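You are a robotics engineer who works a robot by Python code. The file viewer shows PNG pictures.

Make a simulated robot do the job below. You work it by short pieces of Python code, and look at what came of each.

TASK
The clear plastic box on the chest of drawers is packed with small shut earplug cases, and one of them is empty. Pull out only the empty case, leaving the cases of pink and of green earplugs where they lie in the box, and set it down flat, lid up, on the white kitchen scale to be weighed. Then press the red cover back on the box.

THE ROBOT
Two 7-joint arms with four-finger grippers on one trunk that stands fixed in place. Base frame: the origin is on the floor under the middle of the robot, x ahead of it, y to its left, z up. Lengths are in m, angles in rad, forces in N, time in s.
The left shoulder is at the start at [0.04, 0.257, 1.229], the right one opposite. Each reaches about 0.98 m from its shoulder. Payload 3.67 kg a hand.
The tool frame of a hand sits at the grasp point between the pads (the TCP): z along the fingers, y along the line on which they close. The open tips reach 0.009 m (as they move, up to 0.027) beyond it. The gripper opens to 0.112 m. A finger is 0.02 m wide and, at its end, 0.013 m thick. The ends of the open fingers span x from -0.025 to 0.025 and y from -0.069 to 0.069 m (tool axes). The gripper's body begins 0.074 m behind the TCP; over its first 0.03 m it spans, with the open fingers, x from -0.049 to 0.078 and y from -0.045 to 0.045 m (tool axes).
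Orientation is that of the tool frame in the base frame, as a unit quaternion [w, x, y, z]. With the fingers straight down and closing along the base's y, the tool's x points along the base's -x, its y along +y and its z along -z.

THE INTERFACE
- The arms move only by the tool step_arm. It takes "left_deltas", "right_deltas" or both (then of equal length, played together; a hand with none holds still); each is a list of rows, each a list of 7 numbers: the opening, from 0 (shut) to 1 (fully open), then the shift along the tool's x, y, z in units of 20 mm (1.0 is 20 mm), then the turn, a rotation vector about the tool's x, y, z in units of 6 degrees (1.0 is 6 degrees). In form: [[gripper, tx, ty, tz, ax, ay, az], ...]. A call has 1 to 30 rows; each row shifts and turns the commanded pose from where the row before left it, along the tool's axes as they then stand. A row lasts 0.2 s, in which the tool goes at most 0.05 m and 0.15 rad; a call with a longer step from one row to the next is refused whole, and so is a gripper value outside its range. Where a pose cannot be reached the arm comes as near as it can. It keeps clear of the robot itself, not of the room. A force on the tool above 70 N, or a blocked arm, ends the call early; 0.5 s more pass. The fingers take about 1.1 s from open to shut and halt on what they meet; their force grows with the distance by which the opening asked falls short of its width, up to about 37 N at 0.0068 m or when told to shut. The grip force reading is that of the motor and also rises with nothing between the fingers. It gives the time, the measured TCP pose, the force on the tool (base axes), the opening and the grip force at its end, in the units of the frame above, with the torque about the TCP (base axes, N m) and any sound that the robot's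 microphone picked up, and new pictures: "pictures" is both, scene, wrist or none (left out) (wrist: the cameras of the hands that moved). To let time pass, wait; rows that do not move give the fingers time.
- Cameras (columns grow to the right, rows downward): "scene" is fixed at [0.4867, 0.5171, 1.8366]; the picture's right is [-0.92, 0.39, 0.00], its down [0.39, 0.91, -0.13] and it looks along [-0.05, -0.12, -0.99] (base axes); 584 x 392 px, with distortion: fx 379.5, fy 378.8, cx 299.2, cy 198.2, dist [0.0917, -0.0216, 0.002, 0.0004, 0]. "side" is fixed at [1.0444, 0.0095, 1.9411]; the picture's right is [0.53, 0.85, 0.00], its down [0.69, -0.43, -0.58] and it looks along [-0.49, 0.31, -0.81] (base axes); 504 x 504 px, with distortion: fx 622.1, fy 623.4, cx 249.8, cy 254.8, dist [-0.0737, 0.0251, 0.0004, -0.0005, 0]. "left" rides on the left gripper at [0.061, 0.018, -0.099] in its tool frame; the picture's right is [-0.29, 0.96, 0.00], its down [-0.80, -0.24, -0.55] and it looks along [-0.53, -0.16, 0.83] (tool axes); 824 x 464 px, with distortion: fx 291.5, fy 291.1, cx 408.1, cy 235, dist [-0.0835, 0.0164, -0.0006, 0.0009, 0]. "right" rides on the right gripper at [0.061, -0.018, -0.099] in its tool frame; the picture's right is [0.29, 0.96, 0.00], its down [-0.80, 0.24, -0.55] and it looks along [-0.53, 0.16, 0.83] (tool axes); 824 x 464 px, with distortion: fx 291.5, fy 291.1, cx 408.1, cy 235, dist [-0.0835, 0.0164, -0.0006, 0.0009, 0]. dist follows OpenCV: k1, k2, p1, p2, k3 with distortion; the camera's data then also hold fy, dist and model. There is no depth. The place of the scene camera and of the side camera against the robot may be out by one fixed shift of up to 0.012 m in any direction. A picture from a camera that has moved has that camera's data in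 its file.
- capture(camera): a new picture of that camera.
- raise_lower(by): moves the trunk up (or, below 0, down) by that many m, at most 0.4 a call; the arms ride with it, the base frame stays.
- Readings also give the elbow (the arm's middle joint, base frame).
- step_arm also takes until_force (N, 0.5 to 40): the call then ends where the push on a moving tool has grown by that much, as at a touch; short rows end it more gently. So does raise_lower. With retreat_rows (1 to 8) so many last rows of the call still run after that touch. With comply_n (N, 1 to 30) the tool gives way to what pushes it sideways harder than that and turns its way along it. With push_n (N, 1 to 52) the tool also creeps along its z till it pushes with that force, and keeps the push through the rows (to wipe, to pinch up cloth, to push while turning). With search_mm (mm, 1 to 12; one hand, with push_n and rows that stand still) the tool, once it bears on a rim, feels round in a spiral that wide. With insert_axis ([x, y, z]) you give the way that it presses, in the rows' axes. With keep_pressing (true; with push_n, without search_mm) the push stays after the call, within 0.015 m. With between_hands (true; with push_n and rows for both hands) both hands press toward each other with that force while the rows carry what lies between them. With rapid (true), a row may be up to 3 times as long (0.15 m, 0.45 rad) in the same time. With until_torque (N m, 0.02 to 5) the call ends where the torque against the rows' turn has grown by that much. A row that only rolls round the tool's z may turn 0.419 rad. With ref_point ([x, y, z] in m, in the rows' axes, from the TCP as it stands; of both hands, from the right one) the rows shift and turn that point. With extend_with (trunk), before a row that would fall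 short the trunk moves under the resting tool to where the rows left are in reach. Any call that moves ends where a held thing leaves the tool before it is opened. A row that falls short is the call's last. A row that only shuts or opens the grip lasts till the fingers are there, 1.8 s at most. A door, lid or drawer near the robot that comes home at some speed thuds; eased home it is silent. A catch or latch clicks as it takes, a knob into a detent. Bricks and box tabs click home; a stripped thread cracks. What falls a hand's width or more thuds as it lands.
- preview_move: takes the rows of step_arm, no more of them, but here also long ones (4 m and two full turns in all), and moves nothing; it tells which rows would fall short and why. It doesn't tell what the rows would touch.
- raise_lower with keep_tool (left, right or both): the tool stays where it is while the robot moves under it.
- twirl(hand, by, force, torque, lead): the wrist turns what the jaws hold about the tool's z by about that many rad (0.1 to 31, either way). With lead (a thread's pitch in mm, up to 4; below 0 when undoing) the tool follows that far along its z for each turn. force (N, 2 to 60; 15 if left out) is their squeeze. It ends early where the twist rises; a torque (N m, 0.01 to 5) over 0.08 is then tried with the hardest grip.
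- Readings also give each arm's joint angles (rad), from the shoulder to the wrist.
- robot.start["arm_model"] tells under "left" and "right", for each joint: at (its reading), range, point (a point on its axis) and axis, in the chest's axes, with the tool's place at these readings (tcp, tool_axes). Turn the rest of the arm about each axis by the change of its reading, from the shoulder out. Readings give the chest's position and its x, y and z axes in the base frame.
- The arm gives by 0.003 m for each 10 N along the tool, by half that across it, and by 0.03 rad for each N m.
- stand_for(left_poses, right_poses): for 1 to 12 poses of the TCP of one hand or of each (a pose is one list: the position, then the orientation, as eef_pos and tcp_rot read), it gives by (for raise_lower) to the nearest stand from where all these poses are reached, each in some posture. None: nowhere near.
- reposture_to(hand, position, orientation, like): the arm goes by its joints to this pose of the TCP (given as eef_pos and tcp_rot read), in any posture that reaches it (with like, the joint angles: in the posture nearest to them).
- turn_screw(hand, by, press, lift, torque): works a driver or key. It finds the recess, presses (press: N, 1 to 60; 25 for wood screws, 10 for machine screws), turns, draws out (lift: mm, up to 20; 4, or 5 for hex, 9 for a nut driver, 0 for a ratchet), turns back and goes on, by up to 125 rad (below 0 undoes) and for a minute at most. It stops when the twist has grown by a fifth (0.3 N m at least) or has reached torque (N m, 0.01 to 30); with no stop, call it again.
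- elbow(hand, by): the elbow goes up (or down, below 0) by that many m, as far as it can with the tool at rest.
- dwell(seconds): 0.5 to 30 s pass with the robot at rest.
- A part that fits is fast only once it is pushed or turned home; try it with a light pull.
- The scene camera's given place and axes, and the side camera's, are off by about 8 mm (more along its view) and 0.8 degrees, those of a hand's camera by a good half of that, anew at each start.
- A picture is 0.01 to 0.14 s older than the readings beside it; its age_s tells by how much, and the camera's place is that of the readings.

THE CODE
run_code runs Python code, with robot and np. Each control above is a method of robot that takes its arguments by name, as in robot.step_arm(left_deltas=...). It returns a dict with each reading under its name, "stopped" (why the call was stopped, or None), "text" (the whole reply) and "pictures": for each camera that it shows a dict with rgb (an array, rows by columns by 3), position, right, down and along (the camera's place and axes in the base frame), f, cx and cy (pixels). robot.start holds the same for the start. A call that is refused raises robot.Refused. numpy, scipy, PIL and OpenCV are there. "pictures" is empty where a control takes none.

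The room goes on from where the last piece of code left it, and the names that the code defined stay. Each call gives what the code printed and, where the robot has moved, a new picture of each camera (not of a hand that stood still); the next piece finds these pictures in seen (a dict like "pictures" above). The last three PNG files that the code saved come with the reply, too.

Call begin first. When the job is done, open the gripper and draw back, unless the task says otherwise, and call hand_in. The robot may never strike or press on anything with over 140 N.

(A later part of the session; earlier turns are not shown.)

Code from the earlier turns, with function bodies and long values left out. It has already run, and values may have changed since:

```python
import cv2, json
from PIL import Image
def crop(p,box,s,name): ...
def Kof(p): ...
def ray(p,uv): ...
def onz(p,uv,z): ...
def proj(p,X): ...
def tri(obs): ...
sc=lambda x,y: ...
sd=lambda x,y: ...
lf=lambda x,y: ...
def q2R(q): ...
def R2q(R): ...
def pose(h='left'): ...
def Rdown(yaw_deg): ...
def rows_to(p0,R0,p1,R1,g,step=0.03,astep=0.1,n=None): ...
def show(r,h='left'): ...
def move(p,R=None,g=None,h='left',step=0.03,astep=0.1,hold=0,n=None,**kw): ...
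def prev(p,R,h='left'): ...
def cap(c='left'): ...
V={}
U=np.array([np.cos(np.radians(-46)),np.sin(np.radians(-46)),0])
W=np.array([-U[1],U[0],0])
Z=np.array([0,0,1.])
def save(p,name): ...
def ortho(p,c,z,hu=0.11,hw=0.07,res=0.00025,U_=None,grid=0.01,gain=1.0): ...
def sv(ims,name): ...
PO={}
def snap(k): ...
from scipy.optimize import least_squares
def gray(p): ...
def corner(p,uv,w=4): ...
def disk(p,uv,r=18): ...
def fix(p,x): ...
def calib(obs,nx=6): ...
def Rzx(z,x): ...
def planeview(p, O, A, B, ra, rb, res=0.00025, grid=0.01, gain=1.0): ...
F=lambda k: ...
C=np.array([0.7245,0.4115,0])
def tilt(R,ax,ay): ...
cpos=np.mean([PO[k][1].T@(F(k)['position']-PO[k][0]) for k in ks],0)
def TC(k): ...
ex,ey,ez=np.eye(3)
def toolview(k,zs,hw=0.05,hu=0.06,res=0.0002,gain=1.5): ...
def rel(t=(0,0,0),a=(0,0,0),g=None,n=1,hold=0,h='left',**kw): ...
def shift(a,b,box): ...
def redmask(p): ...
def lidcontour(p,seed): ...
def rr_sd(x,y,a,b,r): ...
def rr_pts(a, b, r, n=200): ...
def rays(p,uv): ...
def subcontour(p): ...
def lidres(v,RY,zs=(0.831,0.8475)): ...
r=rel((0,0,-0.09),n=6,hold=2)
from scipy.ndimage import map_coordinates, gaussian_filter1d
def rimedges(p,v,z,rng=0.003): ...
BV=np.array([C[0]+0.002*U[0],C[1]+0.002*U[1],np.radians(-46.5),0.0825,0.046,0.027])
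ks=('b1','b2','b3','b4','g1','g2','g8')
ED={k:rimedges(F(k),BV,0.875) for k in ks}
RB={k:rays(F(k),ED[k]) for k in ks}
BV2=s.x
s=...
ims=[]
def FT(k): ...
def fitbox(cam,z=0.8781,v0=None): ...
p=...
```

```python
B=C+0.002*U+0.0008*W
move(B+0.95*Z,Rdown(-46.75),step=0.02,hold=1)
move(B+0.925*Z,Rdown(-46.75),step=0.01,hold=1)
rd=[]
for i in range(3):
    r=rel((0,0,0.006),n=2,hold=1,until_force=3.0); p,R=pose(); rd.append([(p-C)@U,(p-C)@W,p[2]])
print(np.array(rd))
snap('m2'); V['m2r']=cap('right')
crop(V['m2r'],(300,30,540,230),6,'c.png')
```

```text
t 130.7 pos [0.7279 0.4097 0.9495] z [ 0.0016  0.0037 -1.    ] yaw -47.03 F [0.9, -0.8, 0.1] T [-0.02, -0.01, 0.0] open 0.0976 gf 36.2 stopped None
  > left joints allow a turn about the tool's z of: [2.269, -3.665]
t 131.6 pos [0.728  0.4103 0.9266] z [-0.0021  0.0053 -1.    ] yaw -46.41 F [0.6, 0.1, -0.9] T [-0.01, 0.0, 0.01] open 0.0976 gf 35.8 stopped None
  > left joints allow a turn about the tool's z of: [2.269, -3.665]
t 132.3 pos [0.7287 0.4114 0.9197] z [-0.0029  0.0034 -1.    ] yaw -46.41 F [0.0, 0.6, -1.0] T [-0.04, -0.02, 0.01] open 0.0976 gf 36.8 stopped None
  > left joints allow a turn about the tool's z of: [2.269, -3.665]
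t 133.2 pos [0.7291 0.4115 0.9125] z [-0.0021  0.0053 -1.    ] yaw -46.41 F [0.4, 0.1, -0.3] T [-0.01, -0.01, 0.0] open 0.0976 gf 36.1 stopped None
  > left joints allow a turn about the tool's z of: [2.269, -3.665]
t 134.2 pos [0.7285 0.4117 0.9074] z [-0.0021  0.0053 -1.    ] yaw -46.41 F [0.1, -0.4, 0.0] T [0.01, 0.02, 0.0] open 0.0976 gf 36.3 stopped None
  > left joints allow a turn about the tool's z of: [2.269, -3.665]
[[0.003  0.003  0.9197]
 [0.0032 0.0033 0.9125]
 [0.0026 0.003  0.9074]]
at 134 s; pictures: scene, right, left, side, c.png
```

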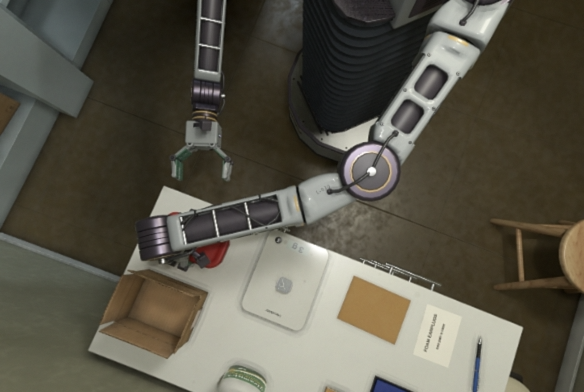

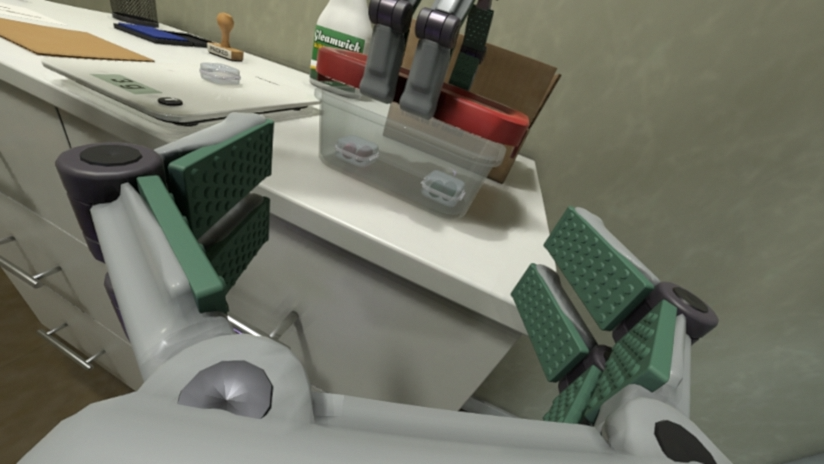

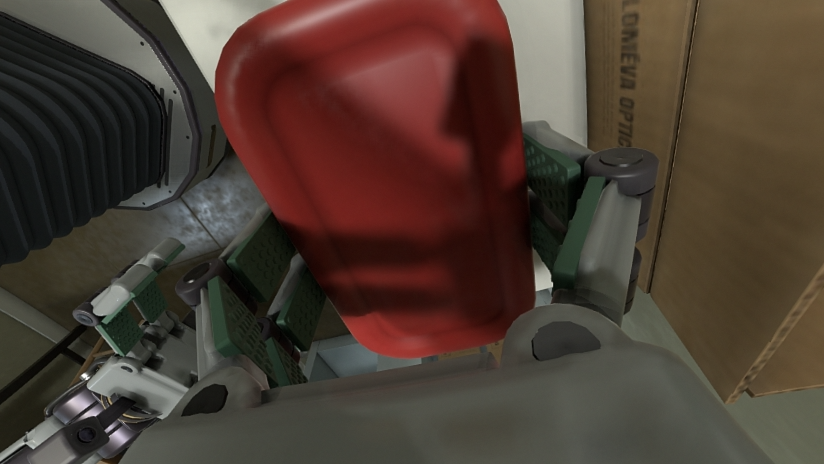

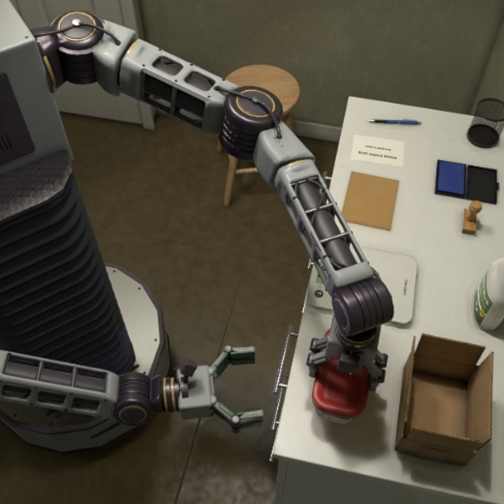

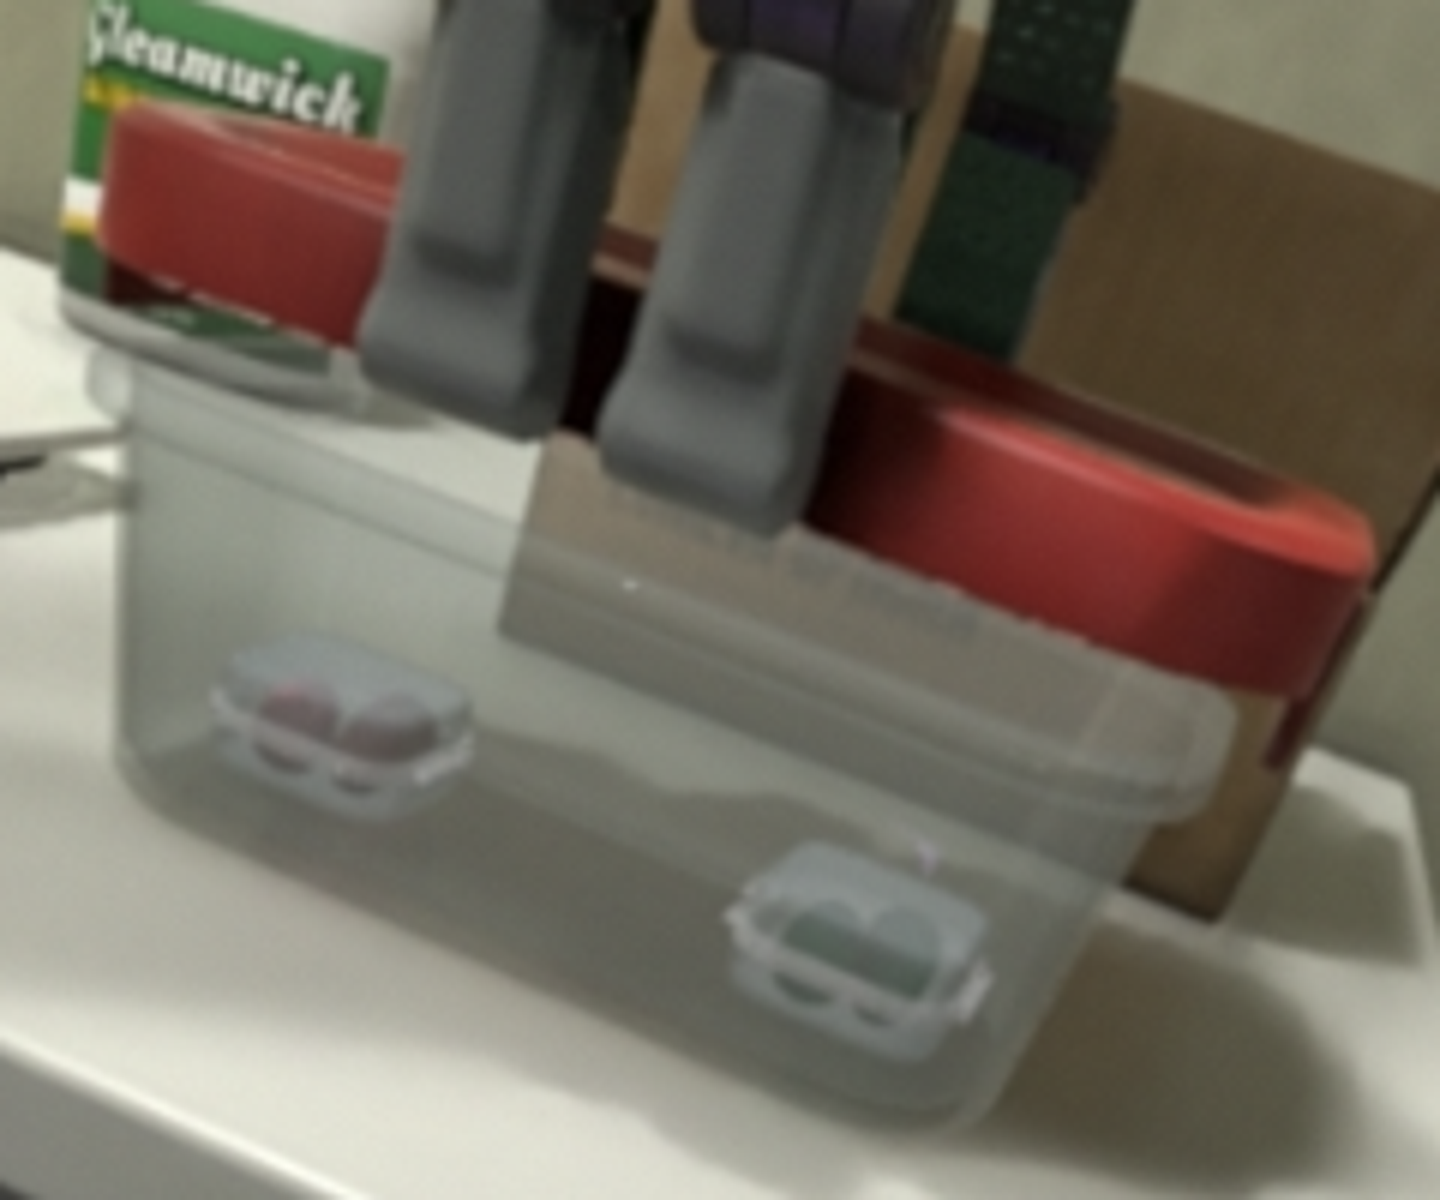

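```python
print('box moved?',shift(V['p2r'],V['m2r'],(425,172,470,210)))
p,R=pose(); print('cam-based tcp',(F('m2')['position']-R@cpos-C)@U,(F('m2')['position']-R@cpos-C)@W)
Ub=np.array([np.cos(np.radians(-46.7)),np.sin(np.radians(-46.7)),0]);Wb=np.array([-Ub[1],Ub[0],0])
a=planeview(V['m2r'],B+0.878*Z,Ub,-Z,(-0.11,0.11),(-0.05,0.03),res=0.000125,gain=1.6,grid=0.005)
b=planeview(V['m2r'],B-0.046*Wb+0.878*Z,Ub,-Z,(-0.11,0.11),(-0.05,0.03),res=0.000125,gain=1.6,grid=0.005)
Image.fromarray(np.vstack([a,b])).save('a.png')
print((V['m2r']['position']-B)@Ub,(V['m2r']['position']-B)@Wb,V['m2r']['position'][2])
```

```text
box moved? (array([-0.8241,  0.2587], dtype=float32), 0.617)
cam-based tcp 0.00214986990016485 0.002304596979206699
0.07961710814545786 -0.2525069269505474 0.9304
at 134 s; pictures: a.png
```

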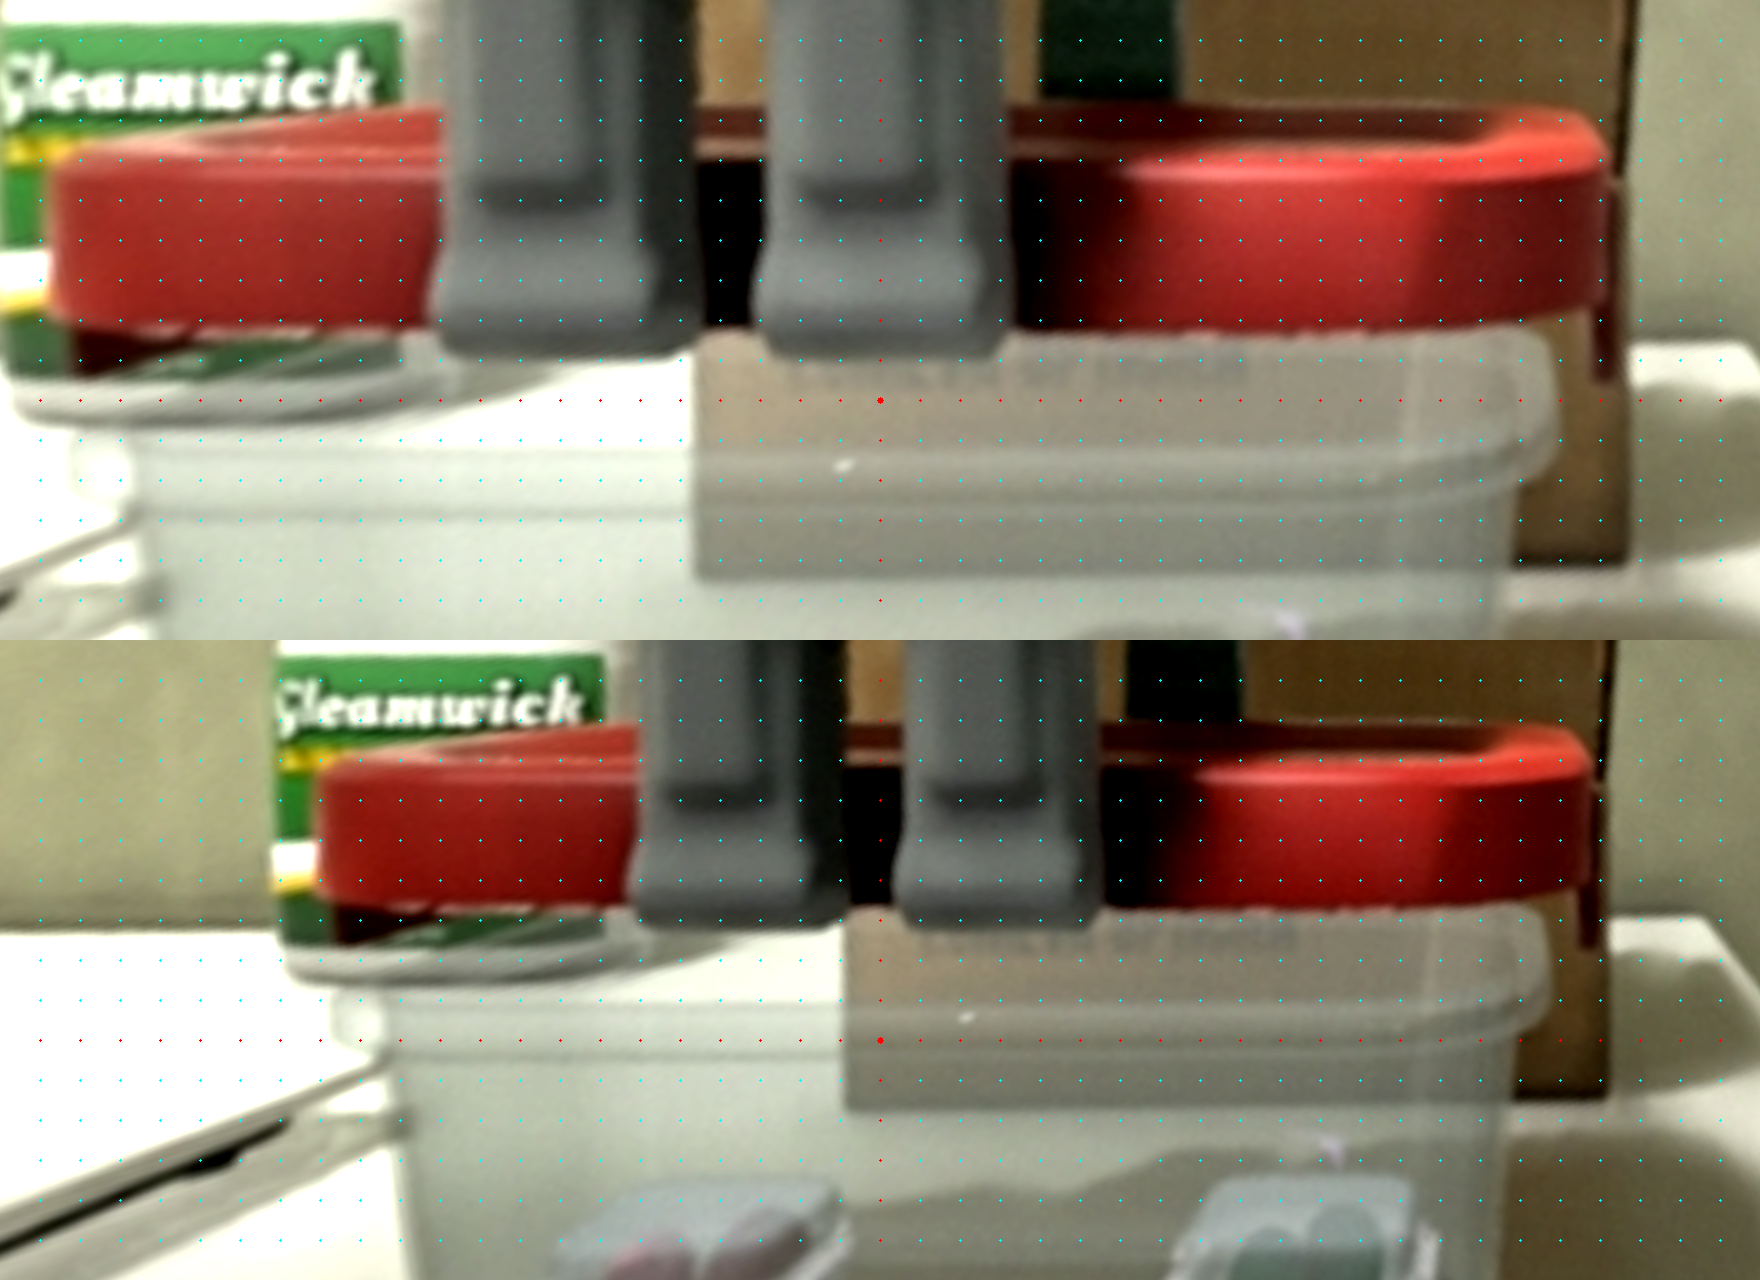

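```python
def edgeW(cam,w0,u0,u1,z=0.820,rng=0.006):
    g=gray(cam).astype(float); ts=np.arange(w0-rng,w0+rng,0.0001); prof=0
    for u in np.linspace(u0,u1,15):
        uv=proj(cam,C+u*U+ts[:,None]*W+z*Z); prof=prof+map_coordinates(g,[uv[:,1],uv[:,0]],order=1)/15
    d=np.abs(gaussian_filter1d(prof,4,order=1)); return round(ts[np.argmax(d)],4)
sv([ortho(FT(k),C,0.820,hu=0.13,hw=0.14,res=0.0005) for k in ('g2','g8','m2')],'a.png')
for k in ('g1','g2','g3','g7','g8','m2'):
    print(k,edgeW(FT(k),-0.093,-0.10,-0.085),edgeW(FT(k),0.106,-0.06,-0.03,rng=0.012))
```

```text
g1 -0.0984 0.1165
g2 -0.0978 0.1123
g3 -0.0973 0.1098
g7 -0.0984 0.1104
g8 -0.0984 0.1161
m2 -0.0971 0.1114
at 134 s; pictures: a.png
```

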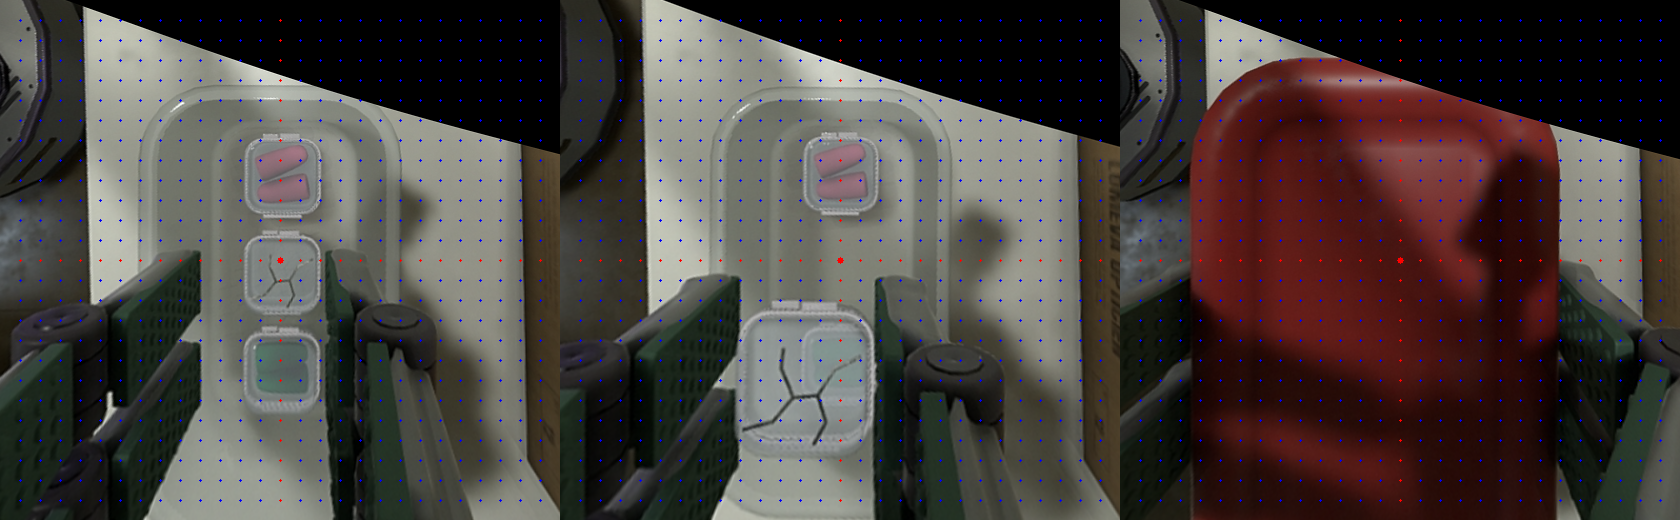

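```python
for k in ('g1','g2','g3','g7','g8','m2'):
    a=edgeW(FT(k),-0.097,-0.115,-0.095); b=edgeW(FT(k),0.120,-0.045,-0.01,rng=0.005)
    print(k,a,b,round((a+b)/2,4),round(b-a,4))
```

```text
g1 -0.0988 0.1195 0.0103 0.2183
g2 -0.0981 0.1208 0.0113 0.2189
g3 -0.0977 0.1202 0.0113 0.2179
g7 -0.0988 0.1213 0.0113 0.2201
g8 -0.0988 0.119 0.0101 0.2178
m2 -0.0974 0.1201 0.0113 0.2175
at 134 s; pictures: none, as the robot has not moved
```

```python
rel((0.0018,-0.0016,0),a=(-0.15,-0.55,0.5),hold=2)
r=rel((0,0,0.008),n=8,until_force=2.5)
def rview(k,name='a.png'):
    V[k]=cap('right')
    a=planeview(V[k],B+0.878*Z,Ub,-Z,(-0.11,0.11),(-0.04,0.065),res=0.000125,gain=1.6,grid=0.005); Image.fromarray(a).save(name)
rview('m3r'); snap('m3'); p,R=pose(); print((p-C)@U,(p-C)@W)
```

```text
t 134.8 pos [0.7264 0.4104 0.908 ] z [ 0.0045  0.0002 -1.    ] yaw -47.03 F [0.3, -0.2, -0.8] T [-0.02, 0.0, -0.04] open 0.0976 gf 36.4 stopped None
  > left joints allow a turn about the tool's z of: [2.269, -3.665]
t 136.7 pos [0.7253 0.4105 0.9003] z [ 0.0045  0.0002 -1.    ] yaw -47.03 F [-0.2, -0.4, -0.7] T [0.0, 0.01, 0.0] open 0.0976 gf 36.7 stopped None
  > left joints allow a turn about the tool's z of: [2.269, -3.665]
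0.0012750664967057883 -0.00011918653018814039
at 137 s; pictures: scene, left, side, a.png
```

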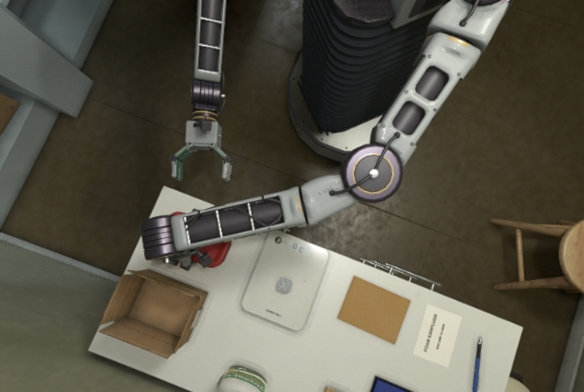

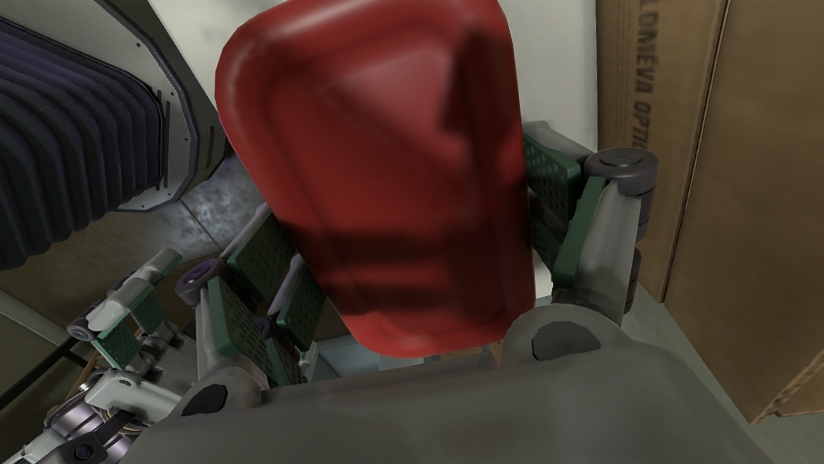

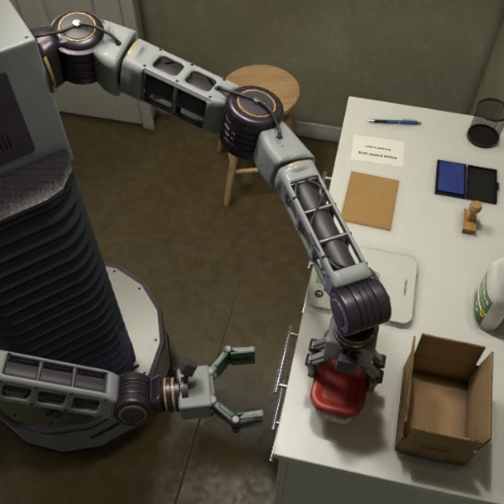

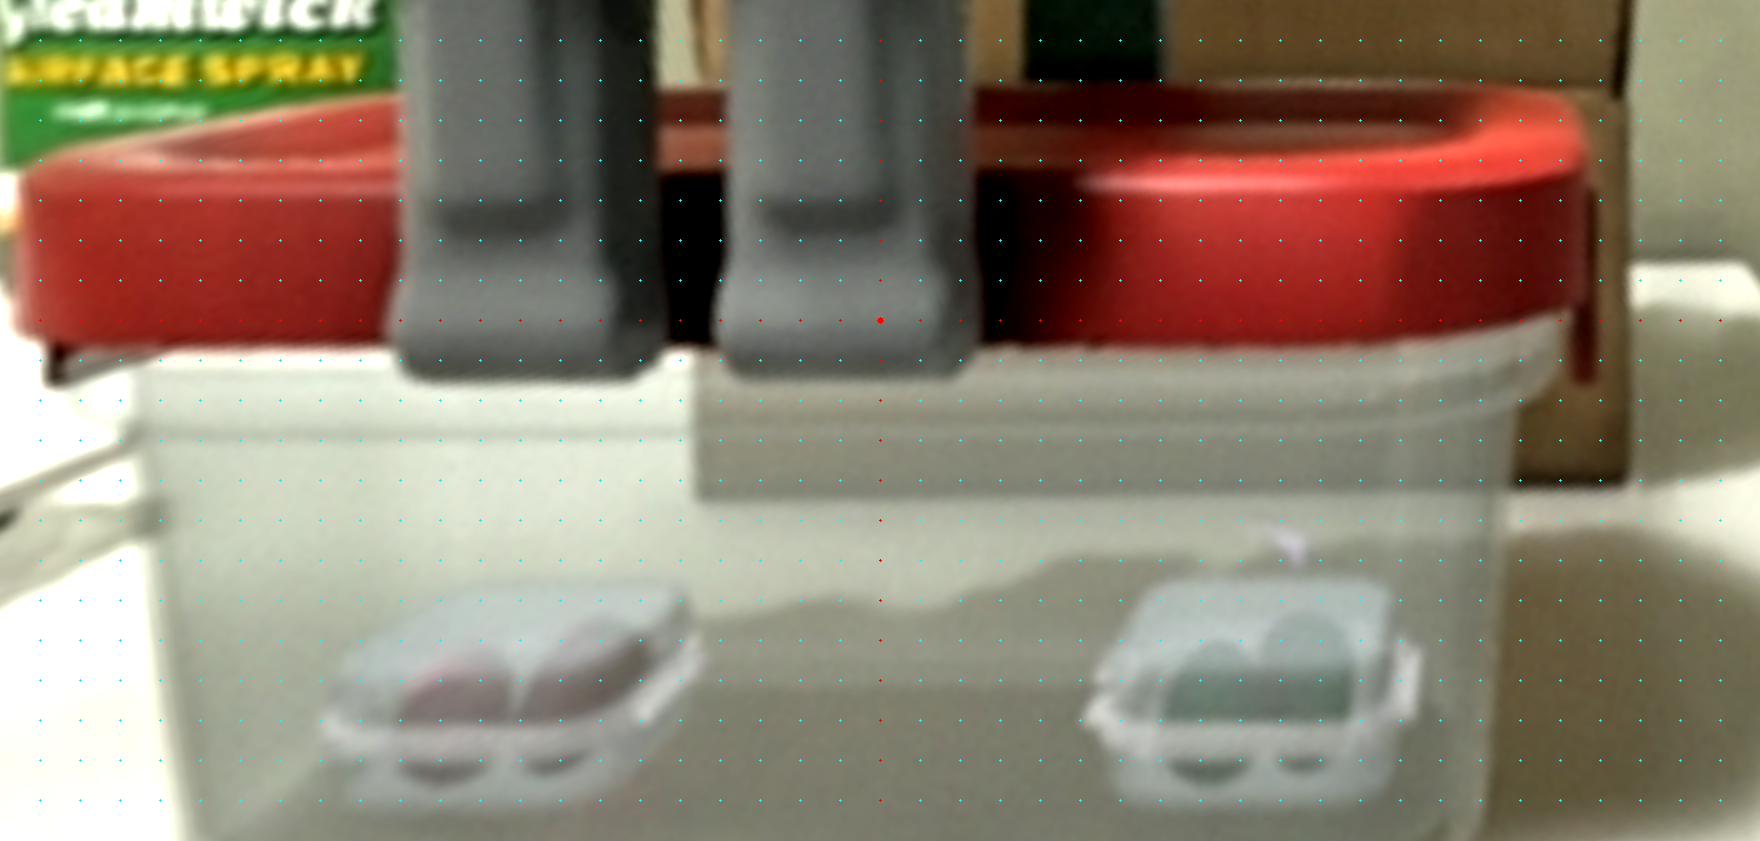

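```python
def dW(k):
    a=edgeW(FT(k),-0.098,-0.115,-0.095); b=edgeW(FT(k),0.120,-0.045,-0.01,rng=0.005); p,R=PO[k]
    return a,b,round((p-C)@W+0.0002-((a+b)/2-0.0098),4)
print(dW('m2'),dW('m3'))
```

```text
(np.float64(-0.0974), np.float64(0.1201), np.float64(0.0017)) (np.float64(-0.0995), np.float64(0.1199), np.float64(-0.0003))
at 137 s; pictures: none, as the robot has not moved
```

```python
rel((-0.0006,0.0005,0),hold=1)
r=rel((0,0,0.020),n=20,until_force=4.0)
r=robot.dwell(seconds=1.0); print(r.get('left_mean force'),r['left_torque'])
rview('m4r'); snap('m4'); p,R=pose(); print((p-C)@U,(p-C)@W,dW('m4'))
```

```text
t 137.5 pos [0.7275 0.4102 0.9002] z [ 0.0045  0.0002 -1.    ] yaw -47.03 F [0.5, -0.1, 0.0] T [0.01, 0.01, -0.03] open 0.0976 gf 36.7 stopped None
  > left joints allow a turn about the tool's z of: [2.269, -3.665]
t 139.6 pos [0.727  0.4095 0.8951] z [ 0.0026  0.001  -1.    ] yaw -46.92 F [0.8, 0.3, 0.8] T [0.04, 0.06, -0.03] open 0.0976 gf 36.4 stopped stopped in row 8 (left hand): the force on the tool changed by as much as was asked; the commanded pose now lies on the row's line, as far along as the tool got
  > left joints allow a turn about the tool's z of: [2.269, -3.665]
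  > stopped in row 8 (left hand): the force on the tool changed by as much as was asked; the commanded pose now lies on the row's line, as far along as the tool got
[-0.17, -0.14, 1.11] [0.08, 0.11, 0.02]
0.0031753255268247593 0.0004090327599285936 (np.float64(-0.0991), np.float64(0.1194), np.float64(0.0003))
at 141 s; pictures: scene, right, left, side, a.png
```

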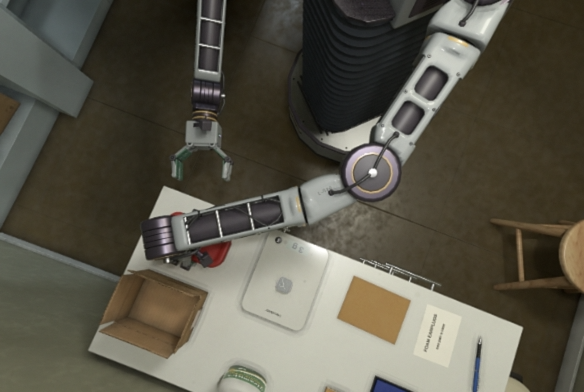

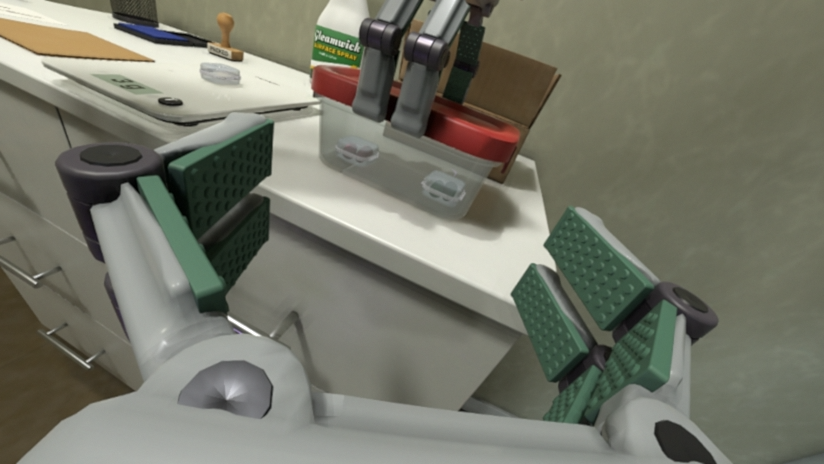

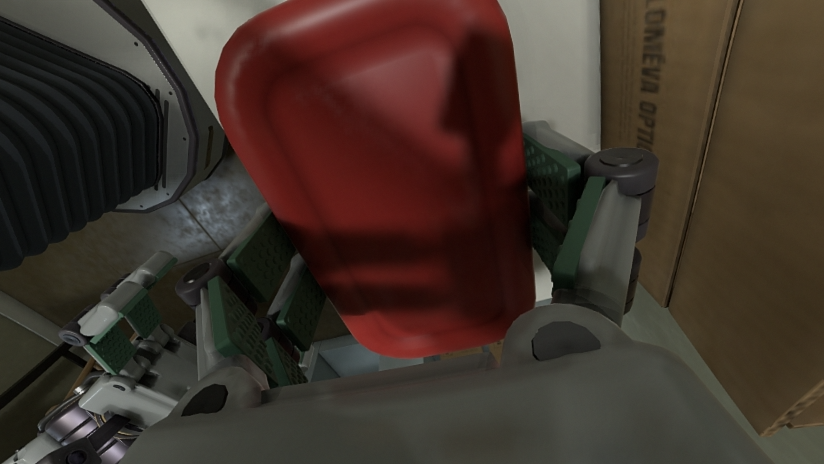

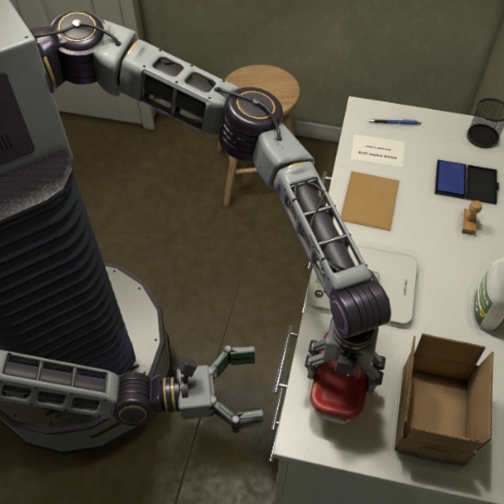

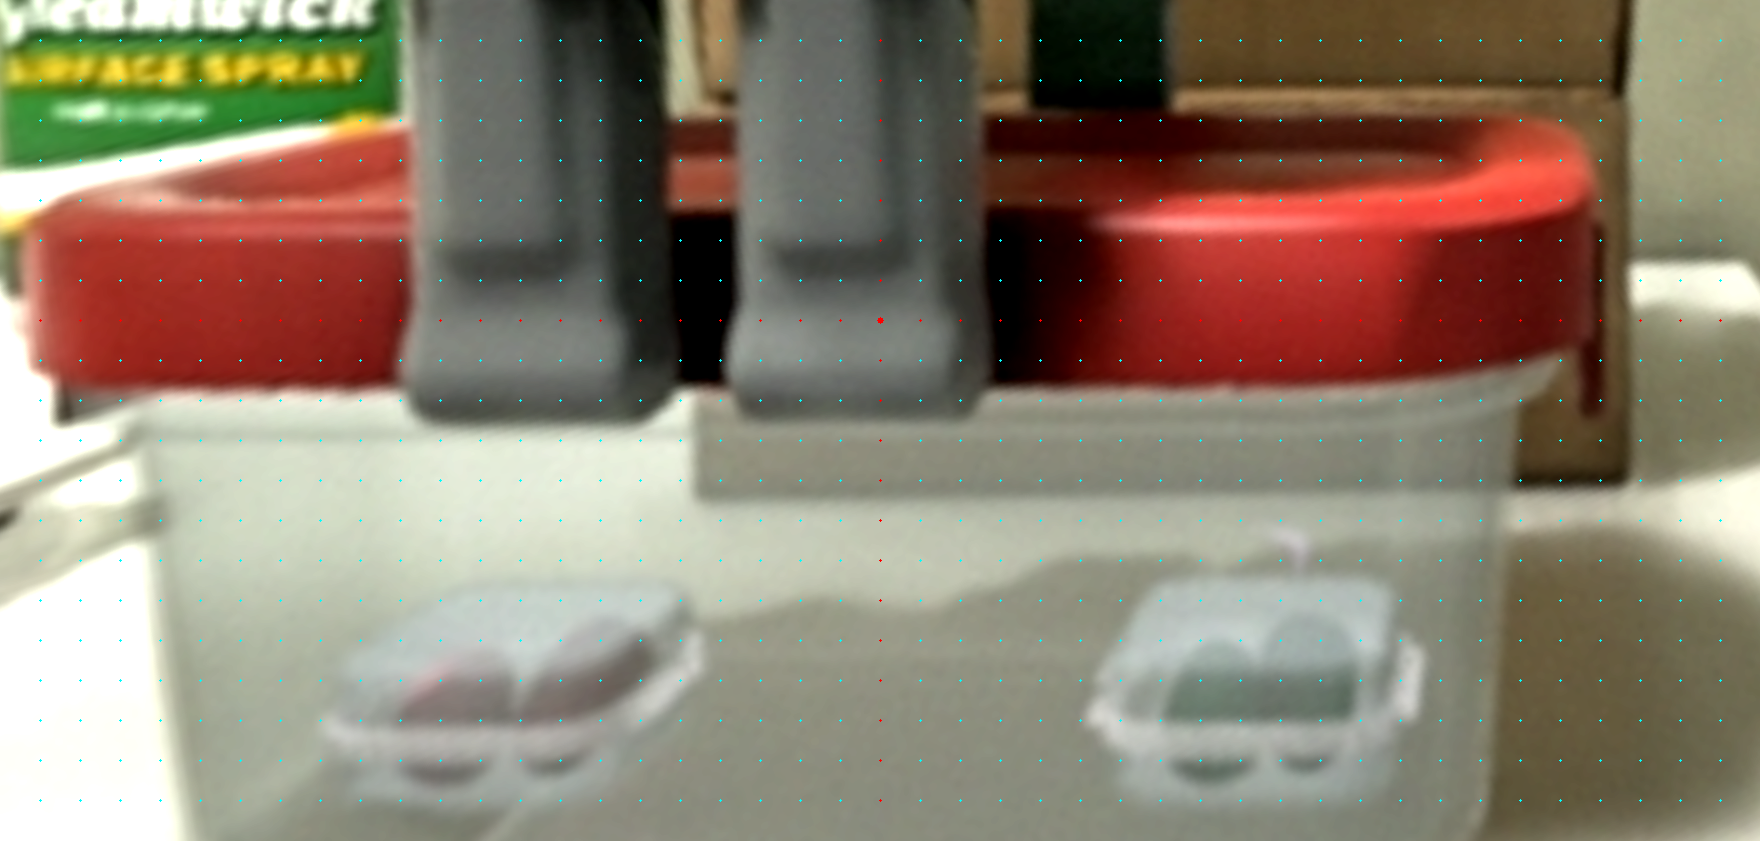

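```python
def info(r):
    f=np.array(r.get('left_mean force') or r['left_wrist_force']);t=np.array(r['left_torque']);p=np.array(r['left_eef_pos'])
    print('   z',p[2],'F u,w,z',round(f@U,1),round(f@W,1),f[2],'T u,w',round(t@U,2),round(t@W,2),'arm u,w',round(-(t@W)/f[2],3),round((t@U)/f[2],3))
for i in range(3):
    r=rel((0,0,0.001),n=1,hold=3); info(r)
rview('m5r')
```

```text
t 141.4 pos [0.727  0.4108 0.8946] z [ 0.0026  0.001  -1.    ] yaw -47.03 F [0.3, 0.8, 2.7] T [0.14, 0.16, -0.03] open 0.0976 gf 36.8 stopped None
  > left joints allow a turn about the tool's z of: [2.269, -3.665]
   z 0.8946 F u,w,z 0.2 0.3 1.94 T u,w -0.02 0.21 arm u,w -0.109 -0.009
t 142.3 pos [0.7271 0.4109 0.8943] z [ 0.0016  0.0037 -1.    ] yaw -47.03 F [-0.6, -0.6, 4.6] T [0.25, 0.24, 0.02] open 0.0976 gf 36.5 stopped None
  > left joints allow a turn about the tool's z of: [2.269, -3.665]
   z 0.8943 F u,w,z 0.3 0.2 3.95 T u,w 0.0 0.35 arm u,w -0.088 0.0
t 143.2 pos [0.727  0.4107 0.8943] z [ 0.0016  0.0037 -1.    ] yaw -47.03 F [0.1, 0.6, 4.0] T [0.26, 0.27, -0.04] open 0.0976 gf 36.3 stopped None
  > left joints allow a turn about the tool's z of: [2.269, -3.665]
   z 0.8943 F u,w,z -0.1 0.7 4.97 T u,w -0.01 0.37 arm u,w -0.075 -0.003
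at 143 s; pictures: scene, right, side, a.png
```

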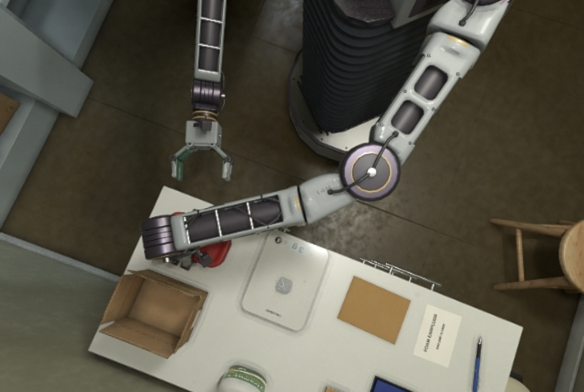

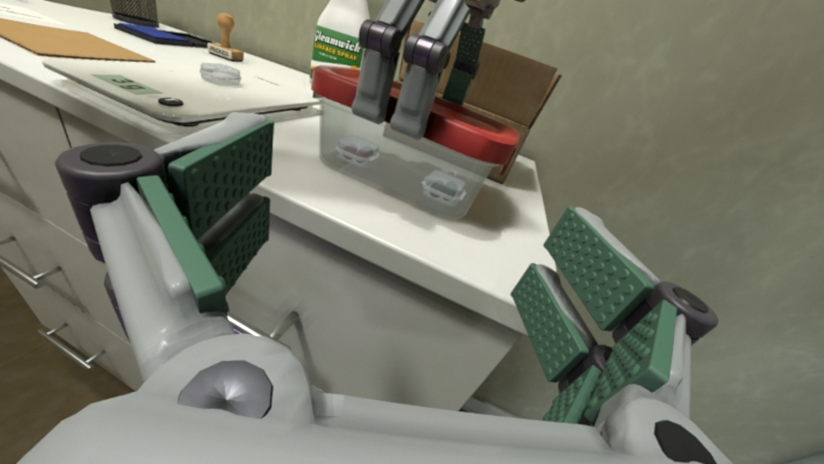

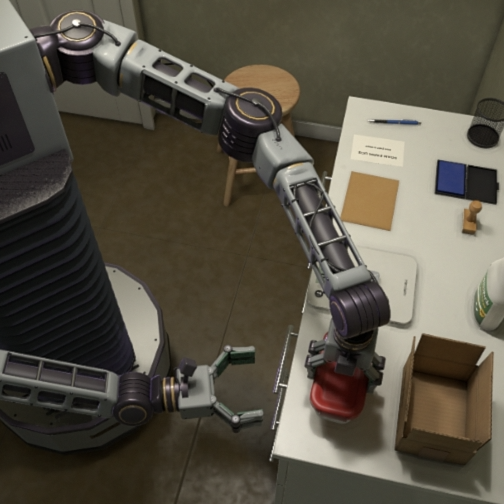

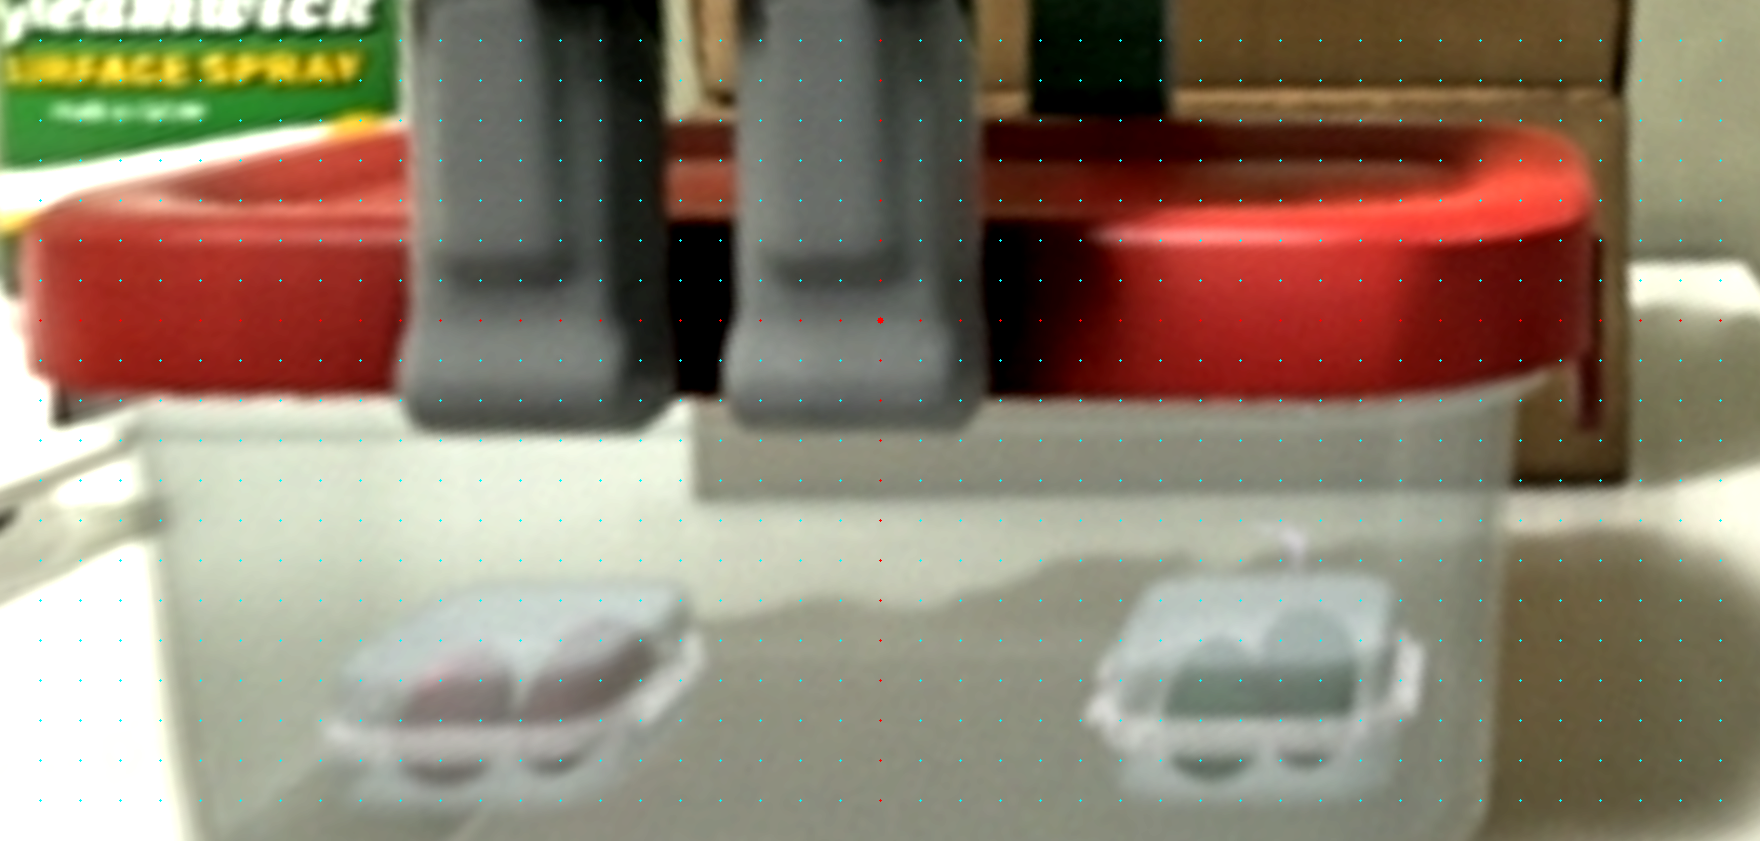

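```python
r=rel((0,0,-0.005),n=5,hold=2); info(r)
rel((0.0013,0,0),hold=2)
rview('m6r','b.png')
r=rel((0,0,0.014),n=20,until_force=3.0)
r=robot.dwell(seconds=1.0); info(r)
rview('m7r'); snap('m7'); print(dW('m7'))
```

```text
t 144.7 pos [0.7266 0.4113 0.8971] z [ 0.0092 -0.004  -1.    ] yaw -47.03 F [-0.5, 1.1, -0.2] T [0.0, -0.03, 0.01] open 0.0976 gf 36.0 stopped None
  > left joints allow a turn about the tool's z of: [2.269, -3.665]
   z 0.8971 F u,w,z 0.0 0.1 -0.57 T u,w 0.02 -0.02 arm u,w -0.037 -0.038
t 145.4 pos [0.7266 0.4126 0.8964] z [ 0.0092 -0.004  -1.    ] yaw -47.03 F [-0.5, -0.2, -0.5] T [0.01, 0.06, 0.01] open 0.0976 gf 36.0 stopped None
  > left joints allow a turn about the tool's z of: [2.269, -3.665]
t 150.1 pos [0.727  0.4117 0.8853] z [ 0.0065 -0.005  -1.    ] yaw -47.03 F [-0.9, -0.3, 0.9] T [0.0, 0.07, 0.06] open 0.0976 gf 36.7 stopped stopped in row 20 (left hand): the force on the tool changed by as much as was asked; the commanded pose now lies on the row's line, as far along as the tool got
  > left joints allow a turn about the tool's z of: [2.269, -3.665]
  > stopped in row 20 (left hand): the force on the tool changed by as much as was asked; the commanded pose now lies on the row's line, as far along as the tool got
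   z 0.8853 F u,w,z 0.3 -0.3 0.67 T u,w -0.06 0.08 arm u,w -0.114 -0.097
(np.float64(-0.0974), np.float64(0.1209), np.float64(0.0002))
at 151 s; pictures: scene, right, left, side, b.png, a.png
```

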